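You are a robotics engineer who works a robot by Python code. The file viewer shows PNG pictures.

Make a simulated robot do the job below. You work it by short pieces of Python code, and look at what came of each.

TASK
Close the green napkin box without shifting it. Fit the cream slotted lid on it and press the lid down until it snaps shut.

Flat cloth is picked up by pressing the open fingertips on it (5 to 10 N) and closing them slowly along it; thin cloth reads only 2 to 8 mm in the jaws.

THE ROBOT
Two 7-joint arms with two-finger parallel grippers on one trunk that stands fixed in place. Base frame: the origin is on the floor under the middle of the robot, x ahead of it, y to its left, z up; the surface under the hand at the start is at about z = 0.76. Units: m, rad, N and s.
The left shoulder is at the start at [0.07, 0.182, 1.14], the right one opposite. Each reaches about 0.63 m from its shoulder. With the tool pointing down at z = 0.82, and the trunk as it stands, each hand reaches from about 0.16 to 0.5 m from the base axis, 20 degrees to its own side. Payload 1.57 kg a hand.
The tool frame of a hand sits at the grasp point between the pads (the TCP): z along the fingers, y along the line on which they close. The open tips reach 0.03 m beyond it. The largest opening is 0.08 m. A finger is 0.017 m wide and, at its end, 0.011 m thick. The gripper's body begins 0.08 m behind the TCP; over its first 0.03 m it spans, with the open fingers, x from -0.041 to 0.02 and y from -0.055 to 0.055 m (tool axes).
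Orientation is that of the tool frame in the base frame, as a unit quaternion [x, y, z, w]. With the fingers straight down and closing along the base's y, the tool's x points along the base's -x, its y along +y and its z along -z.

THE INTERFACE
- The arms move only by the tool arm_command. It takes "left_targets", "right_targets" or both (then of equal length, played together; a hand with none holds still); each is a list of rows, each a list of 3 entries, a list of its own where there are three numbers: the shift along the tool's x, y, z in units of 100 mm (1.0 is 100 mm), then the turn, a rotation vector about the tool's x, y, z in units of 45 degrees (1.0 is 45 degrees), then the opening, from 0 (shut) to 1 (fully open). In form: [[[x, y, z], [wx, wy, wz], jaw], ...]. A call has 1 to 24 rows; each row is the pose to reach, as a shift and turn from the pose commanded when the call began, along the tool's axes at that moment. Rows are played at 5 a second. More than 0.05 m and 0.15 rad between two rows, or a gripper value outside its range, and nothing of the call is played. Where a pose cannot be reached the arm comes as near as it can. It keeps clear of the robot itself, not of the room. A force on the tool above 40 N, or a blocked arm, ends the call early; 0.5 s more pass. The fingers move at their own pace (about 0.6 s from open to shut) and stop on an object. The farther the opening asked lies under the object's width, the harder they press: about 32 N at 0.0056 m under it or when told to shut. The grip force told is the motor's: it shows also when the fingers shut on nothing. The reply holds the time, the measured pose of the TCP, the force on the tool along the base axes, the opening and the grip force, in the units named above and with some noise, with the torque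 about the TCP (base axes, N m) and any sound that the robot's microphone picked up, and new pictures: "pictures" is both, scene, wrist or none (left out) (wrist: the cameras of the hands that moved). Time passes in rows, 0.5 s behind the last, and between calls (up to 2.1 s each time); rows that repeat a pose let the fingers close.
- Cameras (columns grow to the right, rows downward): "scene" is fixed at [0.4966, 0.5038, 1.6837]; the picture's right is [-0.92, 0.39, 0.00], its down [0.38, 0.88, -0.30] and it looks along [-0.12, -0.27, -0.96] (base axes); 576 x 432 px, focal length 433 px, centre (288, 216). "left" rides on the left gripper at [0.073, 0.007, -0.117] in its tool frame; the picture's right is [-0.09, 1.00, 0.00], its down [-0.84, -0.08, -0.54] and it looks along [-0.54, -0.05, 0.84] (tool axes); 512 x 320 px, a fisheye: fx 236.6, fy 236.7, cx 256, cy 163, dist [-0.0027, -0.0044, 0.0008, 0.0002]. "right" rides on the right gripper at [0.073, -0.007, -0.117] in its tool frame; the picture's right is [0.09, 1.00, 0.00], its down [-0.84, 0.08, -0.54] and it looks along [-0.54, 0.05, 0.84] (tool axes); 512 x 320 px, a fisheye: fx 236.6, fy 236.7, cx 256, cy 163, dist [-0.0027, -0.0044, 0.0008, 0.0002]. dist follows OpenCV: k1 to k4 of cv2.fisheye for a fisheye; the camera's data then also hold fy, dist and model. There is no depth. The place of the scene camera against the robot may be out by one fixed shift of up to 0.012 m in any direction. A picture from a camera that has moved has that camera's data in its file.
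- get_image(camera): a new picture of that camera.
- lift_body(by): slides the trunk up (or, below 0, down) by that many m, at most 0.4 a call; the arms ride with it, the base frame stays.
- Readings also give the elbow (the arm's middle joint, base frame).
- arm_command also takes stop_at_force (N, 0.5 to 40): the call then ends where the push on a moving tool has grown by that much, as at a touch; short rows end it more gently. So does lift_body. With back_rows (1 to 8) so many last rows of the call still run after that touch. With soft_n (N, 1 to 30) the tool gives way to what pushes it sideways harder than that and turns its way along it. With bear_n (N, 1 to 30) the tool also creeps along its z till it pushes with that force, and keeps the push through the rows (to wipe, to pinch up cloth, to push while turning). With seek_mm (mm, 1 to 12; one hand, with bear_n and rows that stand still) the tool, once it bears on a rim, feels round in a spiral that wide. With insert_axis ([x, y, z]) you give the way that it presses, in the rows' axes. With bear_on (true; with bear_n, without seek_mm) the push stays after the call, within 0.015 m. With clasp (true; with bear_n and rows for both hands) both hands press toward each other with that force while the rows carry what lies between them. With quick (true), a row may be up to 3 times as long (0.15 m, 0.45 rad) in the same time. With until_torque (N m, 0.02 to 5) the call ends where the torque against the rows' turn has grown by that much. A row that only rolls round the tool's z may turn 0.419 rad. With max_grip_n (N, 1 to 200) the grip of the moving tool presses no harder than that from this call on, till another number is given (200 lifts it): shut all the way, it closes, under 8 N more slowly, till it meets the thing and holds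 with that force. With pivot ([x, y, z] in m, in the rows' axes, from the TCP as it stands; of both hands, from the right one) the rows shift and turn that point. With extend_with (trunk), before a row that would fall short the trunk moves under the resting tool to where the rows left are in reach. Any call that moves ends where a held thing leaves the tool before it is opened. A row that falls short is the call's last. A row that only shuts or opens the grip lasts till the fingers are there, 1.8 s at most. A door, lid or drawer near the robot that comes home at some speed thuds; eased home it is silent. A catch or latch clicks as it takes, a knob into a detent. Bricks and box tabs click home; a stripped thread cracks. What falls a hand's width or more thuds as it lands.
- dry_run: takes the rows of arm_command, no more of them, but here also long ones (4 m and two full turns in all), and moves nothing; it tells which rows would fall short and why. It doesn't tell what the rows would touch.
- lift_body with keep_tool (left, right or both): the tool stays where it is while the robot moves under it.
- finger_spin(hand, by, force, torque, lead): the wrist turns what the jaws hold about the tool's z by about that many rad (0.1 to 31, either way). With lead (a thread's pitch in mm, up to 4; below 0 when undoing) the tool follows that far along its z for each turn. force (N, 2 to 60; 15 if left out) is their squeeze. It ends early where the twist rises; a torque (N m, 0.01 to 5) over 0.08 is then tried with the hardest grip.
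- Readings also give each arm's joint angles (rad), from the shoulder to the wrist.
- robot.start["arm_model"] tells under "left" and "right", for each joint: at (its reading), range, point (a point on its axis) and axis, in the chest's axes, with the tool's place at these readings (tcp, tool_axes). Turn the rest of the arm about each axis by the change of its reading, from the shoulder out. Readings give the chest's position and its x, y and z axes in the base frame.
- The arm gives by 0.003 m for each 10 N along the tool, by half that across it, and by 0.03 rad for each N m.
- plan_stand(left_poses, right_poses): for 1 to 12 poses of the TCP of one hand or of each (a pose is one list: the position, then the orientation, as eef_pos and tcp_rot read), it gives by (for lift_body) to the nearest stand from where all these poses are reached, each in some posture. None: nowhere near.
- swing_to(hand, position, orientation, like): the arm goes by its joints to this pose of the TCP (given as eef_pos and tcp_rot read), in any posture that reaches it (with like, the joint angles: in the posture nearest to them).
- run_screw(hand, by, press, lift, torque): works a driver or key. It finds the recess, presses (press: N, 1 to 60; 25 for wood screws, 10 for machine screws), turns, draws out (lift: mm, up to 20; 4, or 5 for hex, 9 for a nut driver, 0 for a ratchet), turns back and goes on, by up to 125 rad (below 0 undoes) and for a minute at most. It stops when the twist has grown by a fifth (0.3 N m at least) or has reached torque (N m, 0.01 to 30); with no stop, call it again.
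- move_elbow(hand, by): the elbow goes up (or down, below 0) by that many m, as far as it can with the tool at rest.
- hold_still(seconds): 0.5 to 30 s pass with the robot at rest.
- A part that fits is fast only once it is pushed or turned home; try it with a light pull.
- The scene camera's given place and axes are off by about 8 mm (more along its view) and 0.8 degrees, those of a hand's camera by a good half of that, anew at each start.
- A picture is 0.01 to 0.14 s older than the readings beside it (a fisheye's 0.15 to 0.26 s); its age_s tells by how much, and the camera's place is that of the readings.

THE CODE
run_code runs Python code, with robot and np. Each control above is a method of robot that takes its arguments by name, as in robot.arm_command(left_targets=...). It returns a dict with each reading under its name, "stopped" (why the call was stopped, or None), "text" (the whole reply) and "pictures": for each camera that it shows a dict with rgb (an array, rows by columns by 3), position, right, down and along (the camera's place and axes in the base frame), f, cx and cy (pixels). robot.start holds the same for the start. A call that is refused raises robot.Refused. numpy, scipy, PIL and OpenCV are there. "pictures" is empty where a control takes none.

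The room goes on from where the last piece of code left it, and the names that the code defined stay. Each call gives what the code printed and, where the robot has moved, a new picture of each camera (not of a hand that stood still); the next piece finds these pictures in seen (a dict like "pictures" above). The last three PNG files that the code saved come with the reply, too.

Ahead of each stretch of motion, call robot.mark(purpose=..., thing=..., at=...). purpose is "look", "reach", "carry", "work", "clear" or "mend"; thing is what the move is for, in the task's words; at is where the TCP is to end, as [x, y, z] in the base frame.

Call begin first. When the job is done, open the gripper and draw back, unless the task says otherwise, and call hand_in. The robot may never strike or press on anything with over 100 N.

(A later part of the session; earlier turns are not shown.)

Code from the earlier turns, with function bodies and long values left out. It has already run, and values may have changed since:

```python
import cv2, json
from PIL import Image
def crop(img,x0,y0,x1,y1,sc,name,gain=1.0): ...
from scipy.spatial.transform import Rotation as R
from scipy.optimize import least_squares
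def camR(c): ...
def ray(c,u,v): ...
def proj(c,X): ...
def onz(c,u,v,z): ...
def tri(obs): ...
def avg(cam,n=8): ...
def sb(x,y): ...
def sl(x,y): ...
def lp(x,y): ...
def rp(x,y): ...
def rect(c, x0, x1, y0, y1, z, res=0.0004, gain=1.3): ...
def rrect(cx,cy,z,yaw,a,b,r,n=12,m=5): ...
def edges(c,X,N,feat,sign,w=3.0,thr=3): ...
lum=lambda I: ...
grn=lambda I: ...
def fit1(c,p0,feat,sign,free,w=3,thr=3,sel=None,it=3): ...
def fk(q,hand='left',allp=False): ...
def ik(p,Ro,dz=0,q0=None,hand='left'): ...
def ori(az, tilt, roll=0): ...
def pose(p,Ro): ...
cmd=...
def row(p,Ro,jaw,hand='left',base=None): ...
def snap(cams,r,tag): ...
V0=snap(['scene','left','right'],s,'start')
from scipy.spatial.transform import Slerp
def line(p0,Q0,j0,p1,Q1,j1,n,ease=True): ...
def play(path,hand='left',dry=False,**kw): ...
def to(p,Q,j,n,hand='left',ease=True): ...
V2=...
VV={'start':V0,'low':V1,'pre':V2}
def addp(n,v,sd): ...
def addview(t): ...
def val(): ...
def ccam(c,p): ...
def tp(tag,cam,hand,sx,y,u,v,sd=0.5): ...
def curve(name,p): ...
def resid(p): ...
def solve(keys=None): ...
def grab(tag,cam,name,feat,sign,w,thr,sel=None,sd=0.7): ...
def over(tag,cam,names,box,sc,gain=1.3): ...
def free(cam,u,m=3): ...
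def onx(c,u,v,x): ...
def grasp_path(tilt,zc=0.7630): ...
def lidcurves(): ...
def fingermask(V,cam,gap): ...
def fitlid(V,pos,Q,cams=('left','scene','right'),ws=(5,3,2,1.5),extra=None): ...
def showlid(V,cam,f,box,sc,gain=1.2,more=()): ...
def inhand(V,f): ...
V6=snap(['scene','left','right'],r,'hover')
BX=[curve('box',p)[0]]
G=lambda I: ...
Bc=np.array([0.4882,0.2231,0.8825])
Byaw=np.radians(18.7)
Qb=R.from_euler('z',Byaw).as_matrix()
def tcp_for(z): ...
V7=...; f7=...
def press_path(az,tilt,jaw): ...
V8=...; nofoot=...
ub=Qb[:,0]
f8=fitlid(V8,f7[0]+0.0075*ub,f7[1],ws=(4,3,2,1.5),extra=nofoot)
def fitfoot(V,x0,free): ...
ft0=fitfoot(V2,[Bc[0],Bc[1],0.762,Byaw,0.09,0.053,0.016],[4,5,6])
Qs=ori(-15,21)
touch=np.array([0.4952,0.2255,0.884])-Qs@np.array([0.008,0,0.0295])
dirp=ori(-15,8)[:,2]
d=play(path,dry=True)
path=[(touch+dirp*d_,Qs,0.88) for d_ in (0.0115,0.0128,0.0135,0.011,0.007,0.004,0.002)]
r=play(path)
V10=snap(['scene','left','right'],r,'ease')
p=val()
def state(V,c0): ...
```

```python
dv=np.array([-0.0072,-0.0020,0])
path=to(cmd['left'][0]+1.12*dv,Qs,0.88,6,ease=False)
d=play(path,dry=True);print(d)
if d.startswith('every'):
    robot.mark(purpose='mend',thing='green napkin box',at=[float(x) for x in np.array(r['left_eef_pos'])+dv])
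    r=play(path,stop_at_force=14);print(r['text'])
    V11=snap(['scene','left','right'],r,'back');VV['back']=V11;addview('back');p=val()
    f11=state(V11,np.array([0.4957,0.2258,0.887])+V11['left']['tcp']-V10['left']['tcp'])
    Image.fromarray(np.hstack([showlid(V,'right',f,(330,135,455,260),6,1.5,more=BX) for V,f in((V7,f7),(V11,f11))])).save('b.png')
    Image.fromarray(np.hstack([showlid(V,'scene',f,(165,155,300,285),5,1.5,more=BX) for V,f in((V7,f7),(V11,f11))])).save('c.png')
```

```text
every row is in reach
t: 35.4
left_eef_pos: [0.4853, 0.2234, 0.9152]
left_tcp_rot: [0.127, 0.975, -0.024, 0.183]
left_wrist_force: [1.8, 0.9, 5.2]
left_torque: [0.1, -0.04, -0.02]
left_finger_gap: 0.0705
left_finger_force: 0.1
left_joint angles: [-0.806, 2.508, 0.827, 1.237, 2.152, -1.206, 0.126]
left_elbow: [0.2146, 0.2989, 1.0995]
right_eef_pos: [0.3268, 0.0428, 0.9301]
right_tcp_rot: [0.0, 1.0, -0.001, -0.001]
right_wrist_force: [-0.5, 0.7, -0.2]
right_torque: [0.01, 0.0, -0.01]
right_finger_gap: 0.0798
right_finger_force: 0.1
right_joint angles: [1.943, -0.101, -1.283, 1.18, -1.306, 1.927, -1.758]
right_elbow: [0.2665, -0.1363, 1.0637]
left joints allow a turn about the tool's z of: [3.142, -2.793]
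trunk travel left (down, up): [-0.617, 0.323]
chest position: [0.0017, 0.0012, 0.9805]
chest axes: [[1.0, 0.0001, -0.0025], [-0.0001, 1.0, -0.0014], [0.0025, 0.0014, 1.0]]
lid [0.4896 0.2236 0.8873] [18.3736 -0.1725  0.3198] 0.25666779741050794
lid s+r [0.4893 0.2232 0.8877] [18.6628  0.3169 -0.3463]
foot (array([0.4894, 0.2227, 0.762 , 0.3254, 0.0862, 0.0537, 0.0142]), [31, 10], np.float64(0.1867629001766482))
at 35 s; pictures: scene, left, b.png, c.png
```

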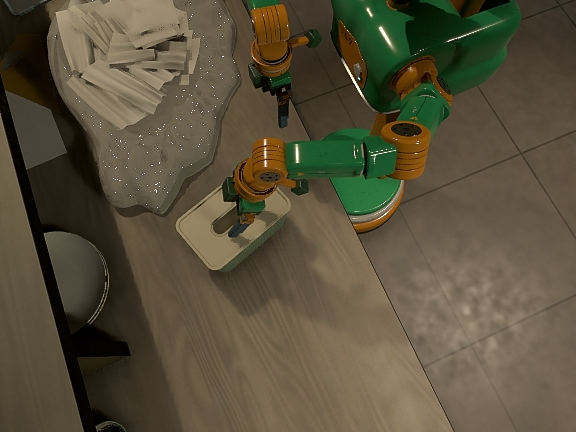

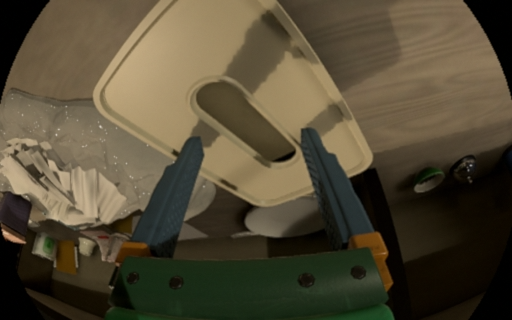

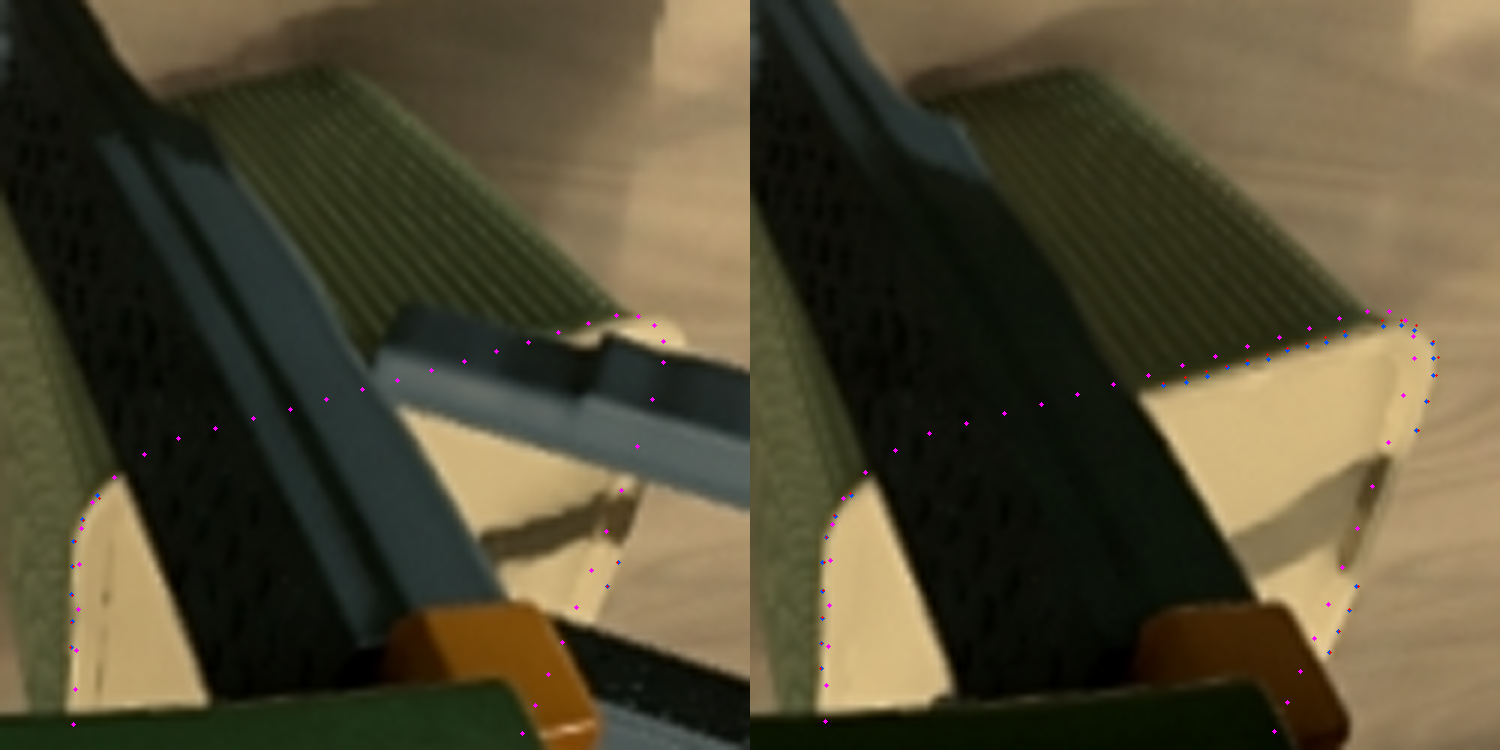

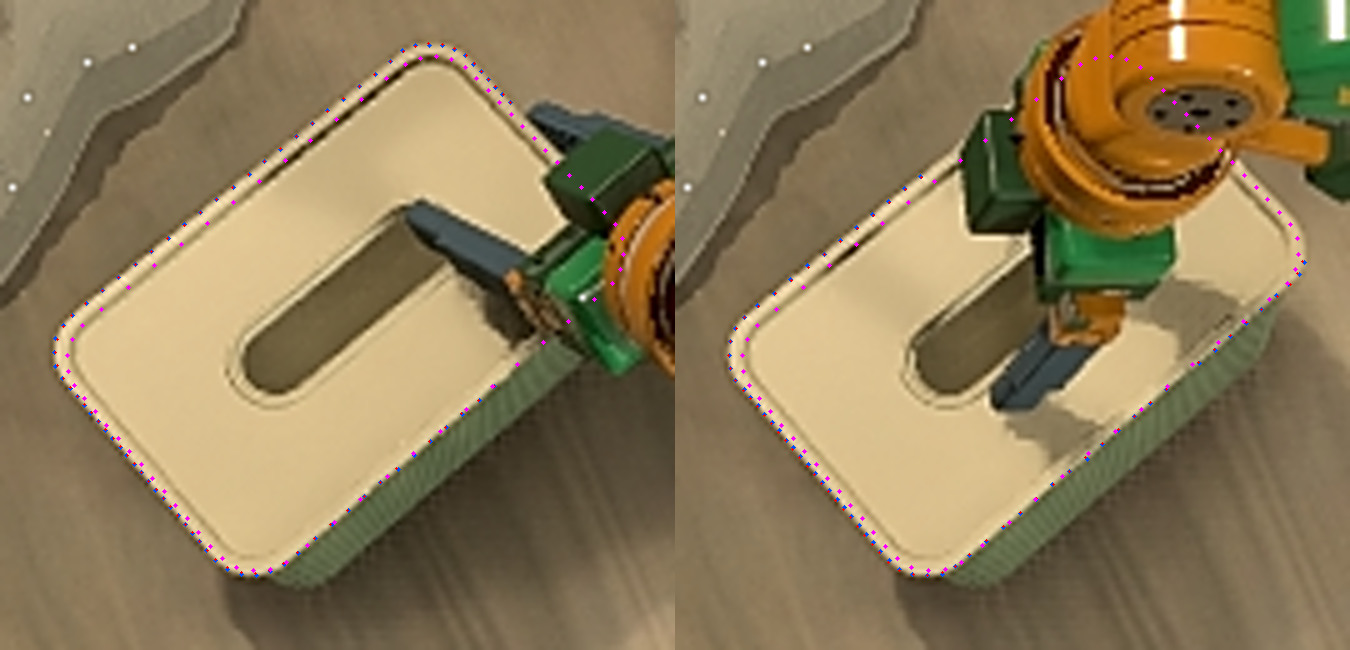

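```python
print('napkin top',tri([(ccam(V0['scene'],p),160+217/7,150+575/7),(ccam(V0['right'],p),290+212/6,95+655/6)]))
cmd['left'][0]=np.array(r['left_eef_pos'])+[-0.0003,0,-0.0018]
Qc=ori(18.6,22);Lc=np.array([0.4893,0.2232,0.8875])
gp=Lc+0.0397*Qb[:,1]-0.018*ub+[0,0,-0.017]-Qc@np.array([0.008,0,0.0295])
a=cmd['left'][0].copy();sl_=Slerp([0,1],R.from_matrix([Qs,Qc]));path=[]
for t,z in ((0,0.919),(0.12,0.926),(0.34,0.931),(0.58,0.932),(0.8,0.930),(0.96,0.925),(1,0.919),(1,0.911),(1,0.905),(1,gp[2])):
    q=a+(gp-a)*t;q[2]=z;path.append((q,sl_(t).as_matrix(),0.86))
d=play(path,dry=True);print(d,gp)
if d.startswith('every'):
    robot.mark(purpose='reach',thing='cream slotted lid',at=[float(x) for x in gp])
    r=play(path);print(r['text'])
    V12=snap(['scene','left','right'],r,'chk');VV['chk']=V12;addview('chk');p=val()
    f12=state(V12,Lc)
    hc=V12['left'];print(Qb.T@(hc['tcp']+hc['rot']@np.array([0.008,0,0.0295])-f12[0]))
    Image.fromarray(showlid(V12,'left',f12,(80,0,440,260),3.5)).save('a.png')
    Image.fromarray(showlid(V12,'scene',f12,(165,155,300,285),7,1.5,more=BX)).save('c.png')
```

```text
napkin top (array([0.5828, 0.2072, 0.8415]), [array([-0.4, -0.2]), array([ 0.3, -0.3])])
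every row is in reach [0.4561 0.2539 0.9008]
t: 37.8
left_eef_pos: [0.4553, 0.2543, 0.8994]
left_tcp_rot: [-0.159, 0.969, 0.031, 0.188]
left_wrist_force: [-0.7, -0.2, 0.7]
left_torque: [-0.02, -0.02, 0.03]
left_finger_gap: 0.0705
left_finger_force: 0.0
left_joint angles: [-0.731, 2.393, 0.829, 1.553, 1.84, -1.264, 0.941]
left_elbow: [0.1966, 0.3159, 1.0953]
right_eef_pos: [0.3271, 0.0429, 0.93]
right_tcp_rot: [0.0, 1.0, -0.001, -0.001]
right_wrist_force: [-0.2, 0.4, -0.2]
right_torque: [0.02, -0.04, 0.02]
right_finger_gap: 0.0798
right_finger_force: 0.0
right_joint angles: [1.944, -0.101, -1.283, 1.182, -1.304, 1.927, -1.756]
right_elbow: [0.269, -0.1371, 1.0638]
left joints allow a turn about the tool's z of: [3.84, -2.094]
trunk travel left (down, up): [-0.617, 0.323]
chest position: [0.002, 0.0013, 0.9804]
chest axes: [[1.0, 0.0, -0.0028], [0.0, 1.0, -0.0016], [0.0028, 0.0016, 1.0]]
lid [0.4895 0.223  0.8868] [18.5889  1.1157  0.1378] 0.19580680445870896
lid s+r [0.489  0.2231 0.8877] [18.7626  0.1055 -0.2644]
foot (array([0.4888, 0.2227, 0.762 , 0.3205, 0.0862, 0.0537, 0.0142]), [25, 10], np.float64(0.16907777273768))
[-0.0187  0.0406 -0.0178]
at 38 s; pictures: scene, left, a.png, c.png
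```

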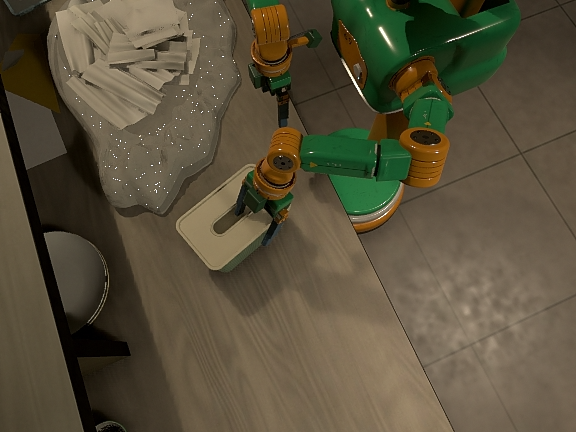

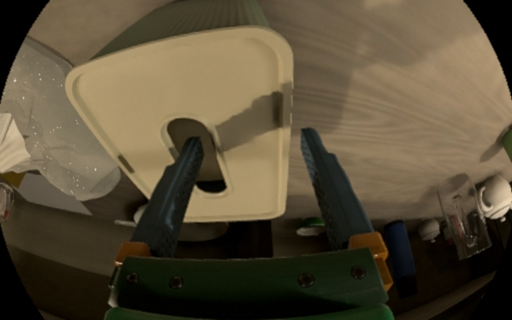

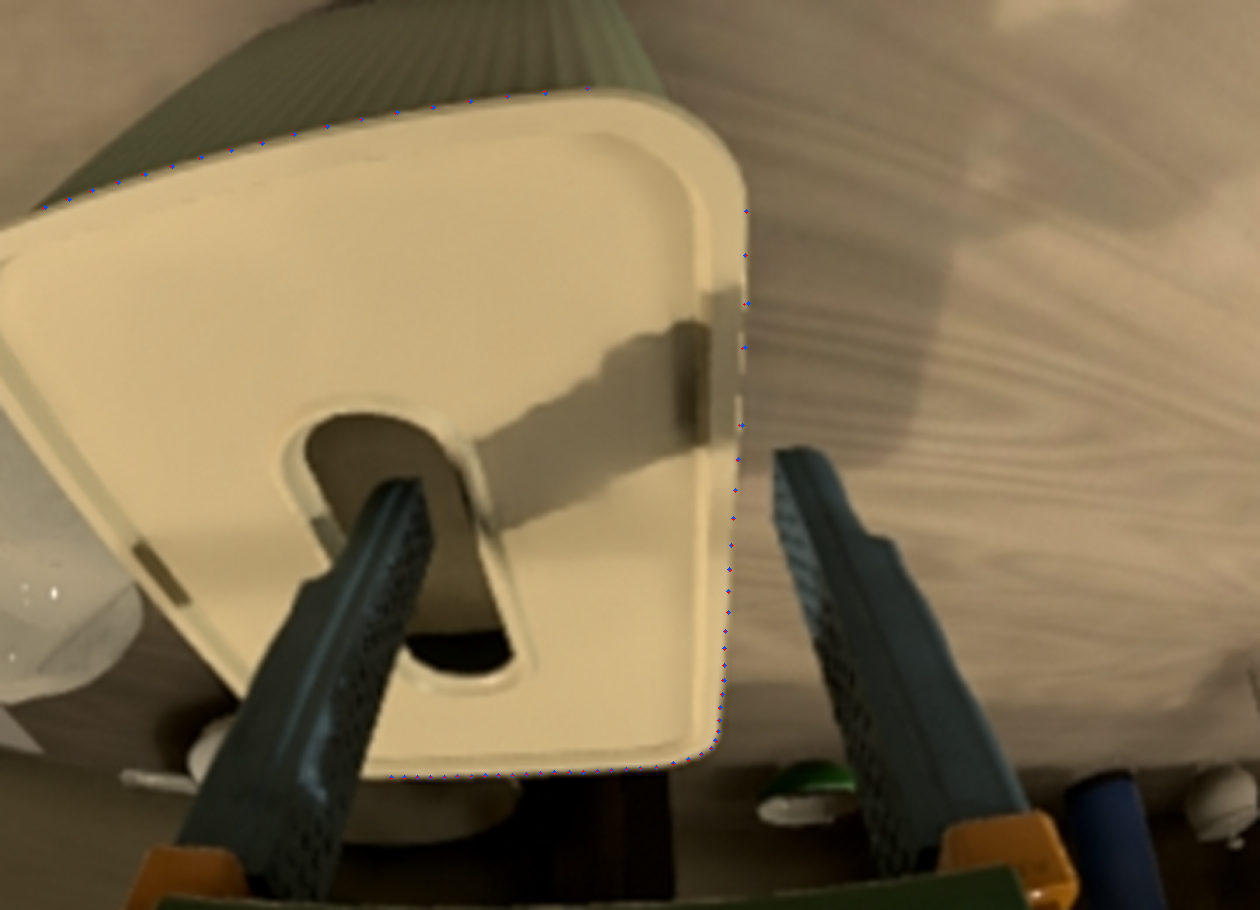

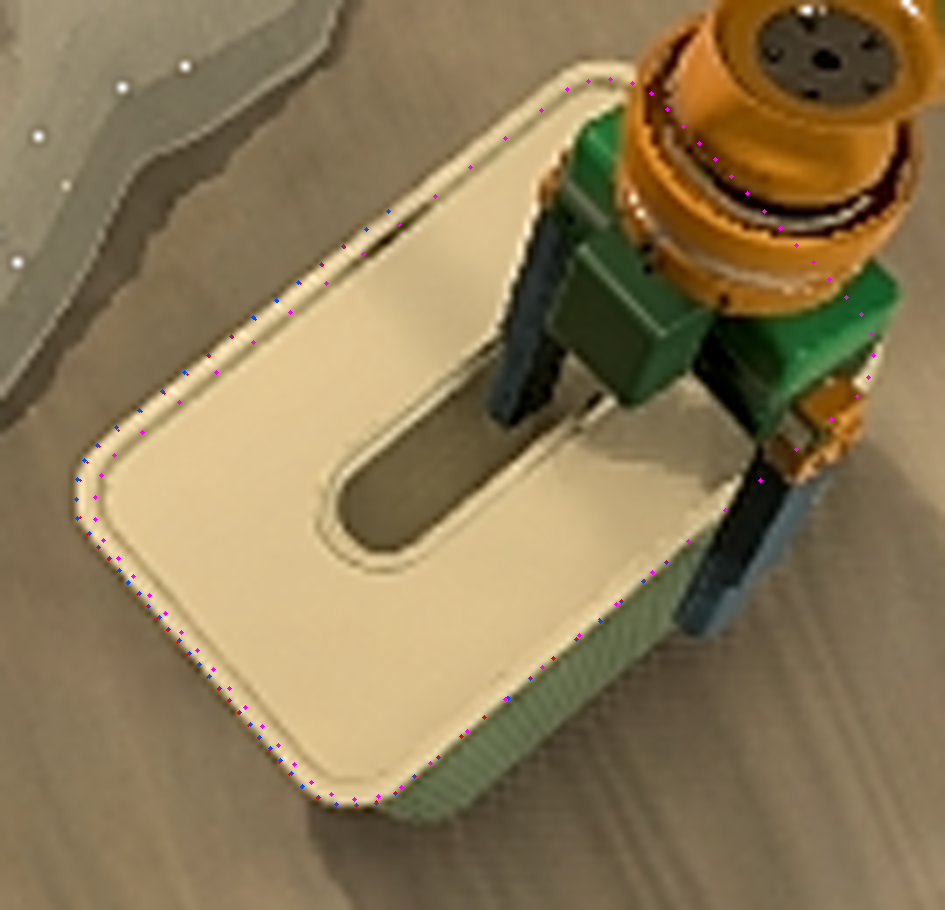

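```python
robot.mark(purpose='work',thing='cream slotted lid',at=[float(x) for x in gp+[0,0,0.003]])
g0=cmd['left'][0]-0.0005*Qb[:,1]
r=play([(g0,Qc,0.0)],max_grip_n=14)
def brief(r): print(r['t'],r['stopped'],r['left_eef_pos'],r['left_wrist_force'],r['left_torque'],r['left_finger_gap'],r['left_finger_force'],[l for l in r['text'].split('\n') if 'heard' in l or 'mean' in l])
brief(r)
V13=snap(['scene','left','right'],r,'pinch')
if not r['stopped']:
    r=play([(g0+[0,0,z],Qc,0.0) for z in (0.002,0.004)],stop_at_force=6);brief(r)
    V14=snap(['scene','left','right'],r,'pull')
    f13=state(V13,Lc);f14=state(V14,Lc+[0,0,0.003])
    def ana(Va,Vb,cam,box,sc):
        x0,y0,x1,y1=box;a=lum(Va[cam]['rgb'])[y0:y1,x0:x1];b=lum(Vb[cam]['rgb'])[y0:y1,x0:x1];b=b*a.mean()/b.mean()
        return cv2.resize(np.clip(np.dstack([a,b,b])*1.6,0,255).astype(np.uint8),None,fx=sc,fy=sc,interpolation=cv2.INTER_CUBIC)
    Image.fromarray(ana(V13,V14,'left',(40,0,400,240),3.5)).save('a.png')
    Image.fromarray(ana(V13,V14,'right',(320,130,470,260),7)).save('b.png')
    Image.fromarray(ana(V13,V14,'scene',(165,155,300,285),7)).save('c.png')
```

```text
39.3 None [0.4535, 0.2533, 0.9006] [1.0, -0.5, 1.0] [0.01, 0.03, 0.03] 0.051 12.0 []
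40.2 None [0.4554, 0.2544, 0.903] [-0.3, -0.2, -3.0] [0.07, 0.09, -0.01] 0.051 11.6 []
lid [0.4922 0.2228 0.8858] [18.4444 -0.2292  0.075 ] 0.21535650114808627
lid s+r [0.4897 0.2221 0.8873] [18.8001  0.1511 -0.1846]
foot (array([0.489 , 0.2216, 0.762 , 0.328 , 0.0862, 0.0537, 0.0142]), [31, 11], np.float64(0.11563053799219523))
lid [0.4913 0.2231 0.8896] [18.4712  0.0139  0.4048] 0.20438649189397165
lid s+r [0.4901 0.2225 0.8906] [18.7175  0.0689  0.0134]
foot (array([0.4914, 0.2219, 0.762 , 0.3265, 0.0862, 0.0537, 0.0142]), [30, 9], np.float64(0.18464294085653002))
at 40 s; pictures: scene, left, a.png, b.png, c.png
```

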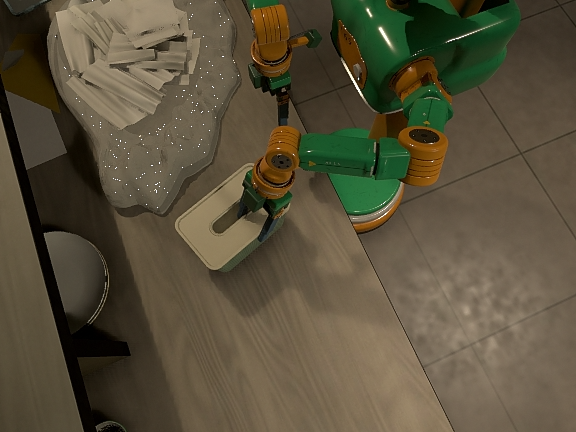

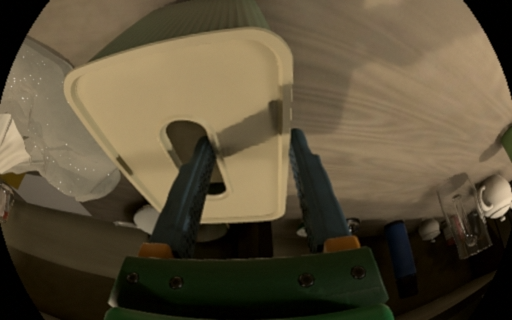

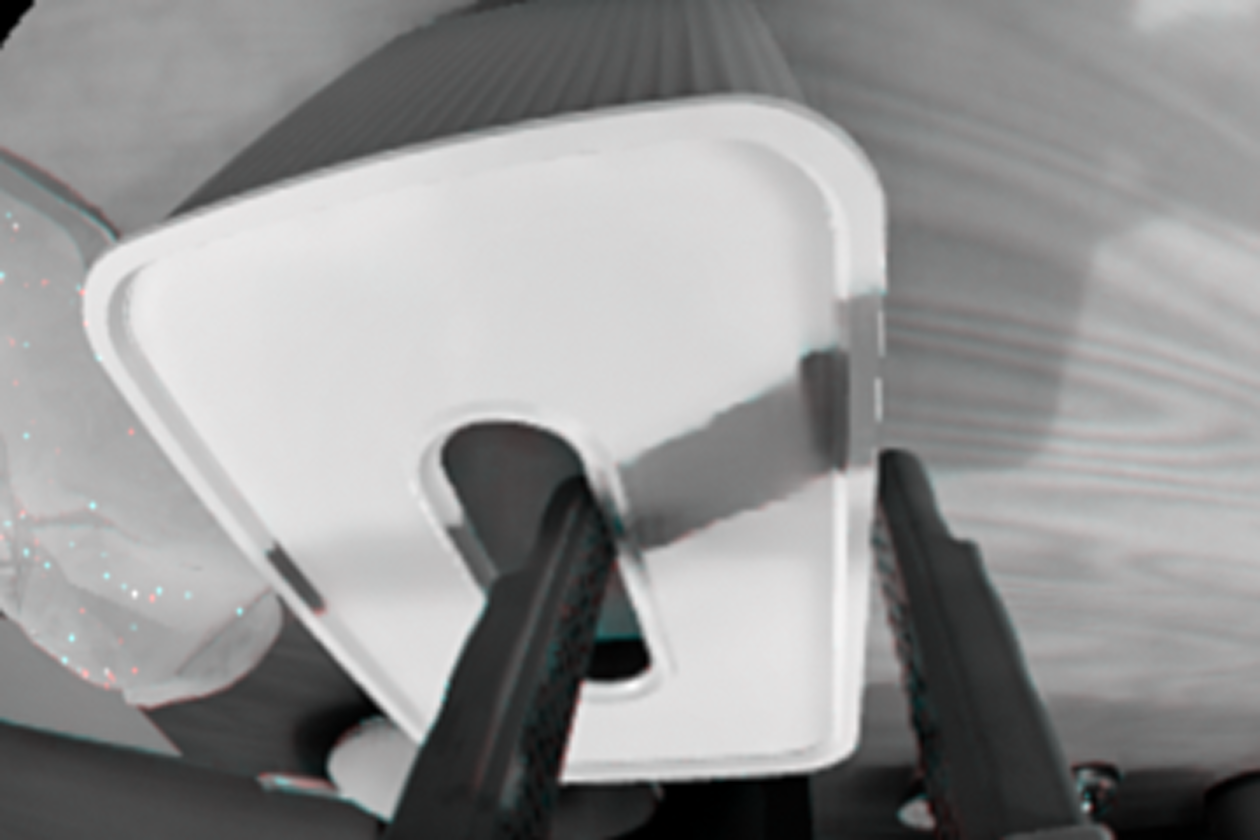

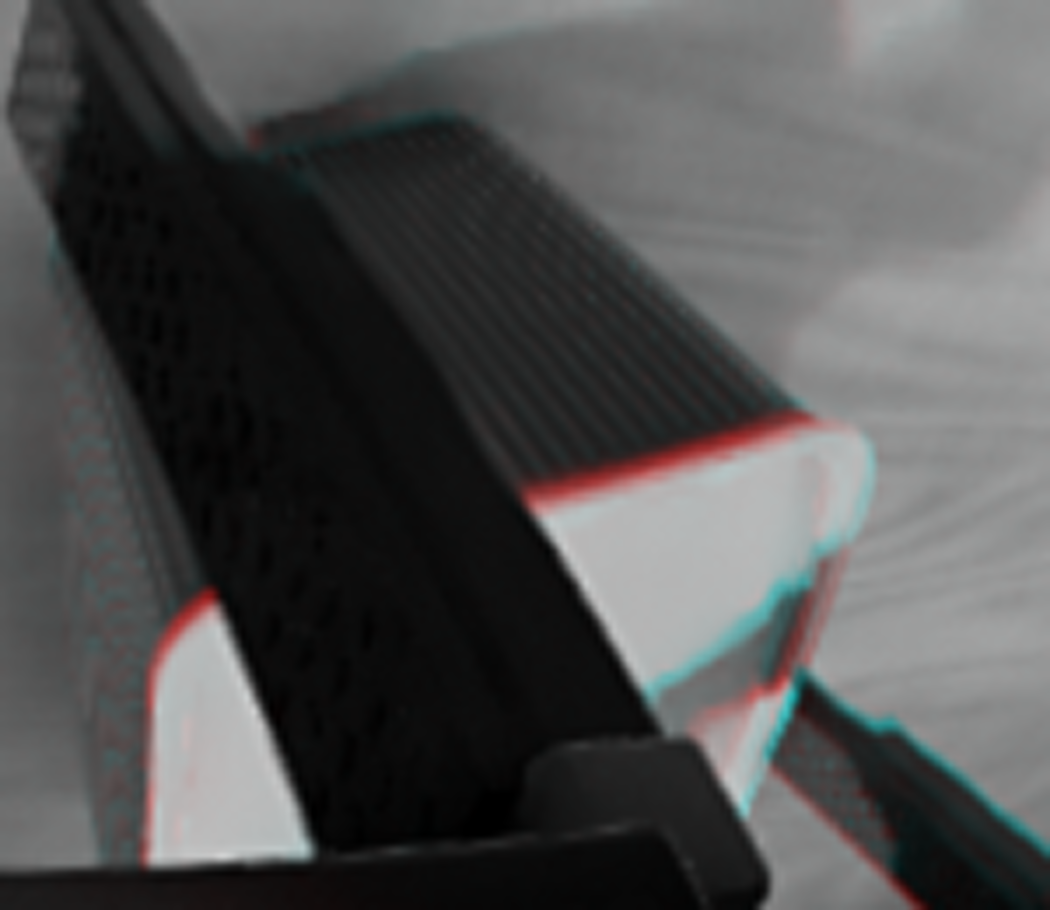

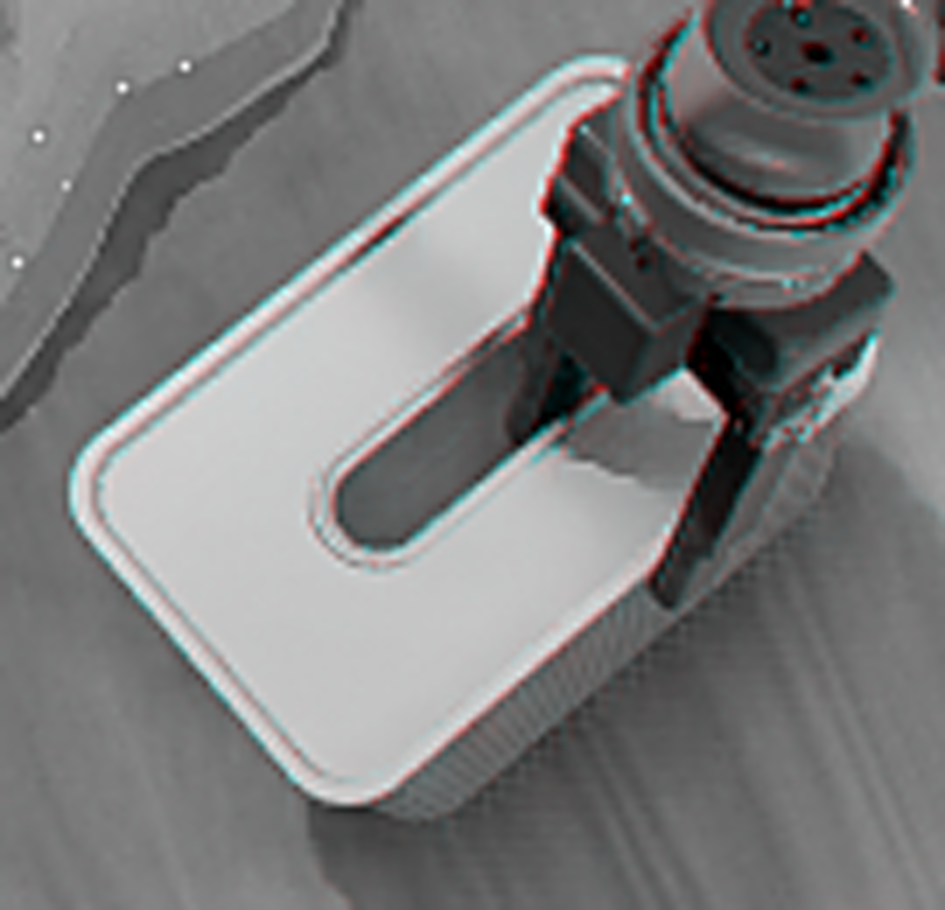

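```python
g1=g0+[-0.0014,0.0007,0]
r=play([(g1+[0,0,0.002],Qc,0.0),(g1+[0,0,0.0002],Qc,0.0)]);brief(r)
a=cmd['left'][0].copy();end=np.array([0.37,0.35,0.99])
path=[(a,Qc,0.85),(a+[0,0,0.008],Qc,0.85),(a+[0,0,0.028],Qc,0.85)]
b=a+[0,0,0.028];c_=b+[-0.005,0.005,0.045]
for i in range(1,7):
    t=i/6;path.append(((1-t)**2*b+2*t*(1-t)*c_+t*t*end,Qc,min(1,0.85+0.05*i)))
d=play(path,dry=True);print(d)
if d.startswith('every') and not r['stopped']:
    robot.mark(purpose='clear',thing='cream slotted lid',at=[float(x) for x in end])
    r=play(path);brief(r)
    V15=snap(['scene','left','right'],r,'end');f15=state(V15,Lc)
    Image.fromarray(np.hstack([showlid(V,'scene',(0,0,[]),(165,155,300,285),5,1.5,more=BX) for V in (V2,V15)])).save('c.png')
    Image.fromarray(ana(V0,V15,'scene',(0,0,576,432),2)).save('b.png')
```

```text
41.0 None [0.4541, 0.2545, 0.9001] [-0.2, -0.7, -1.1] [0.03, -0.03, 0.02] 0.051 12.2 []
every row is in reach
43.5 None [0.3686, 0.3489, 0.9906] [0.1, 0.8, -0.3] [0.0, 0.02, -0.02] 0.0797 0.0 []
lid [0.4885 0.2226 0.8868] [18.6183  0.4808 -0.0009] 0.15729346466189614
lid s+r [0.4886 0.2227 0.8871] [18.6933  0.4335 -0.1316]
foot (array([0.4882, 0.2226, 0.762 , 0.324 , 0.0862, 0.0537, 0.0142]), [32, 10], np.float64(0.19564314334014749))
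at 43 s; pictures: scene, left, c.png, b.png
```

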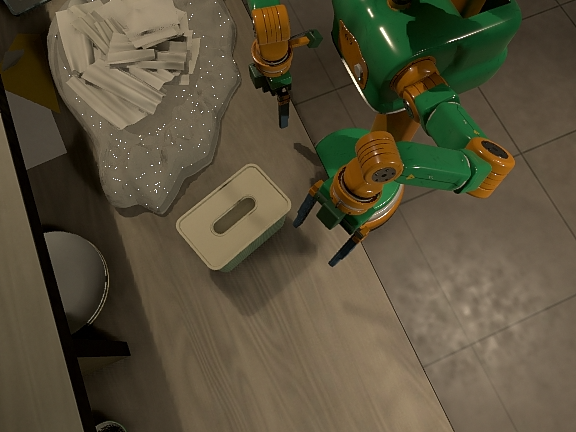

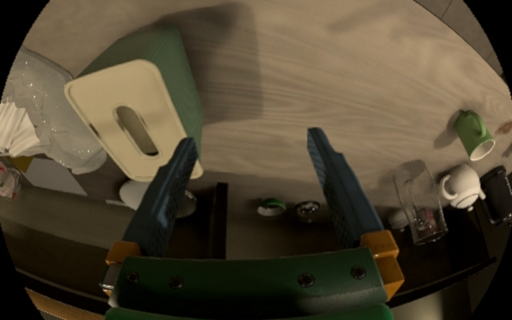

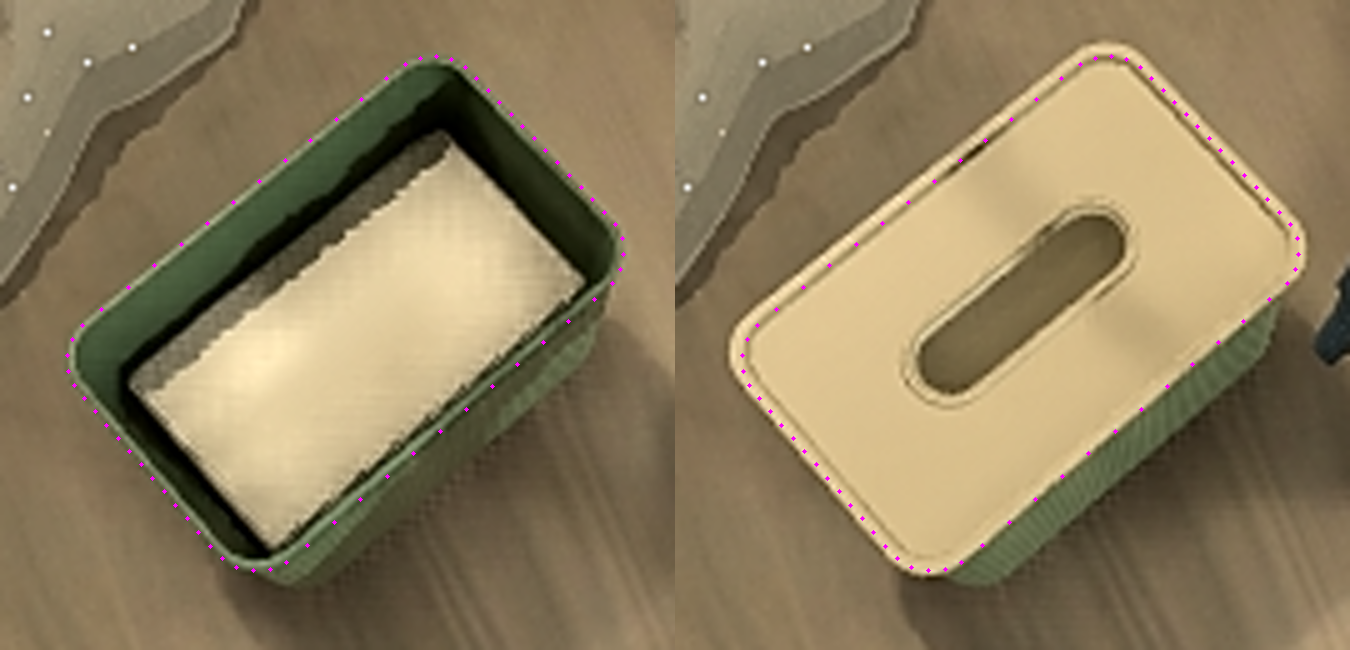

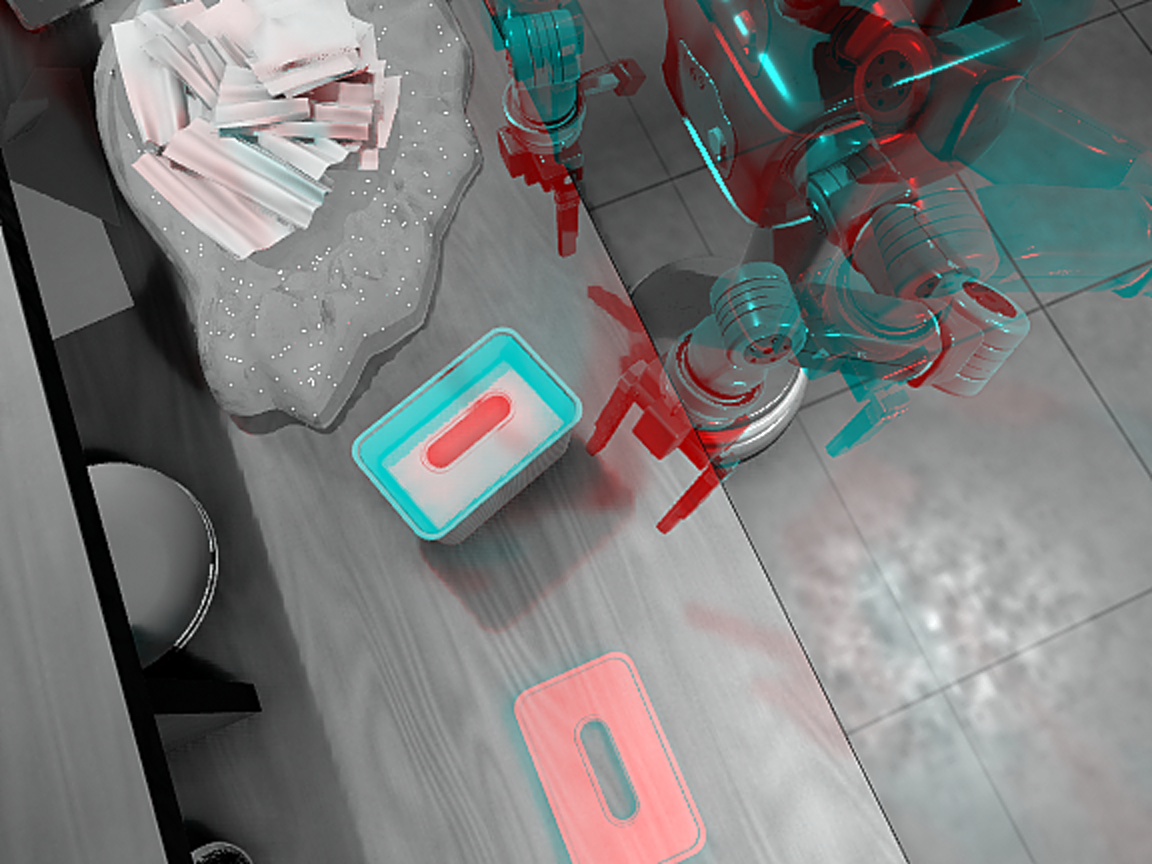

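Request:
hand_in()

```text
Handed in.
```

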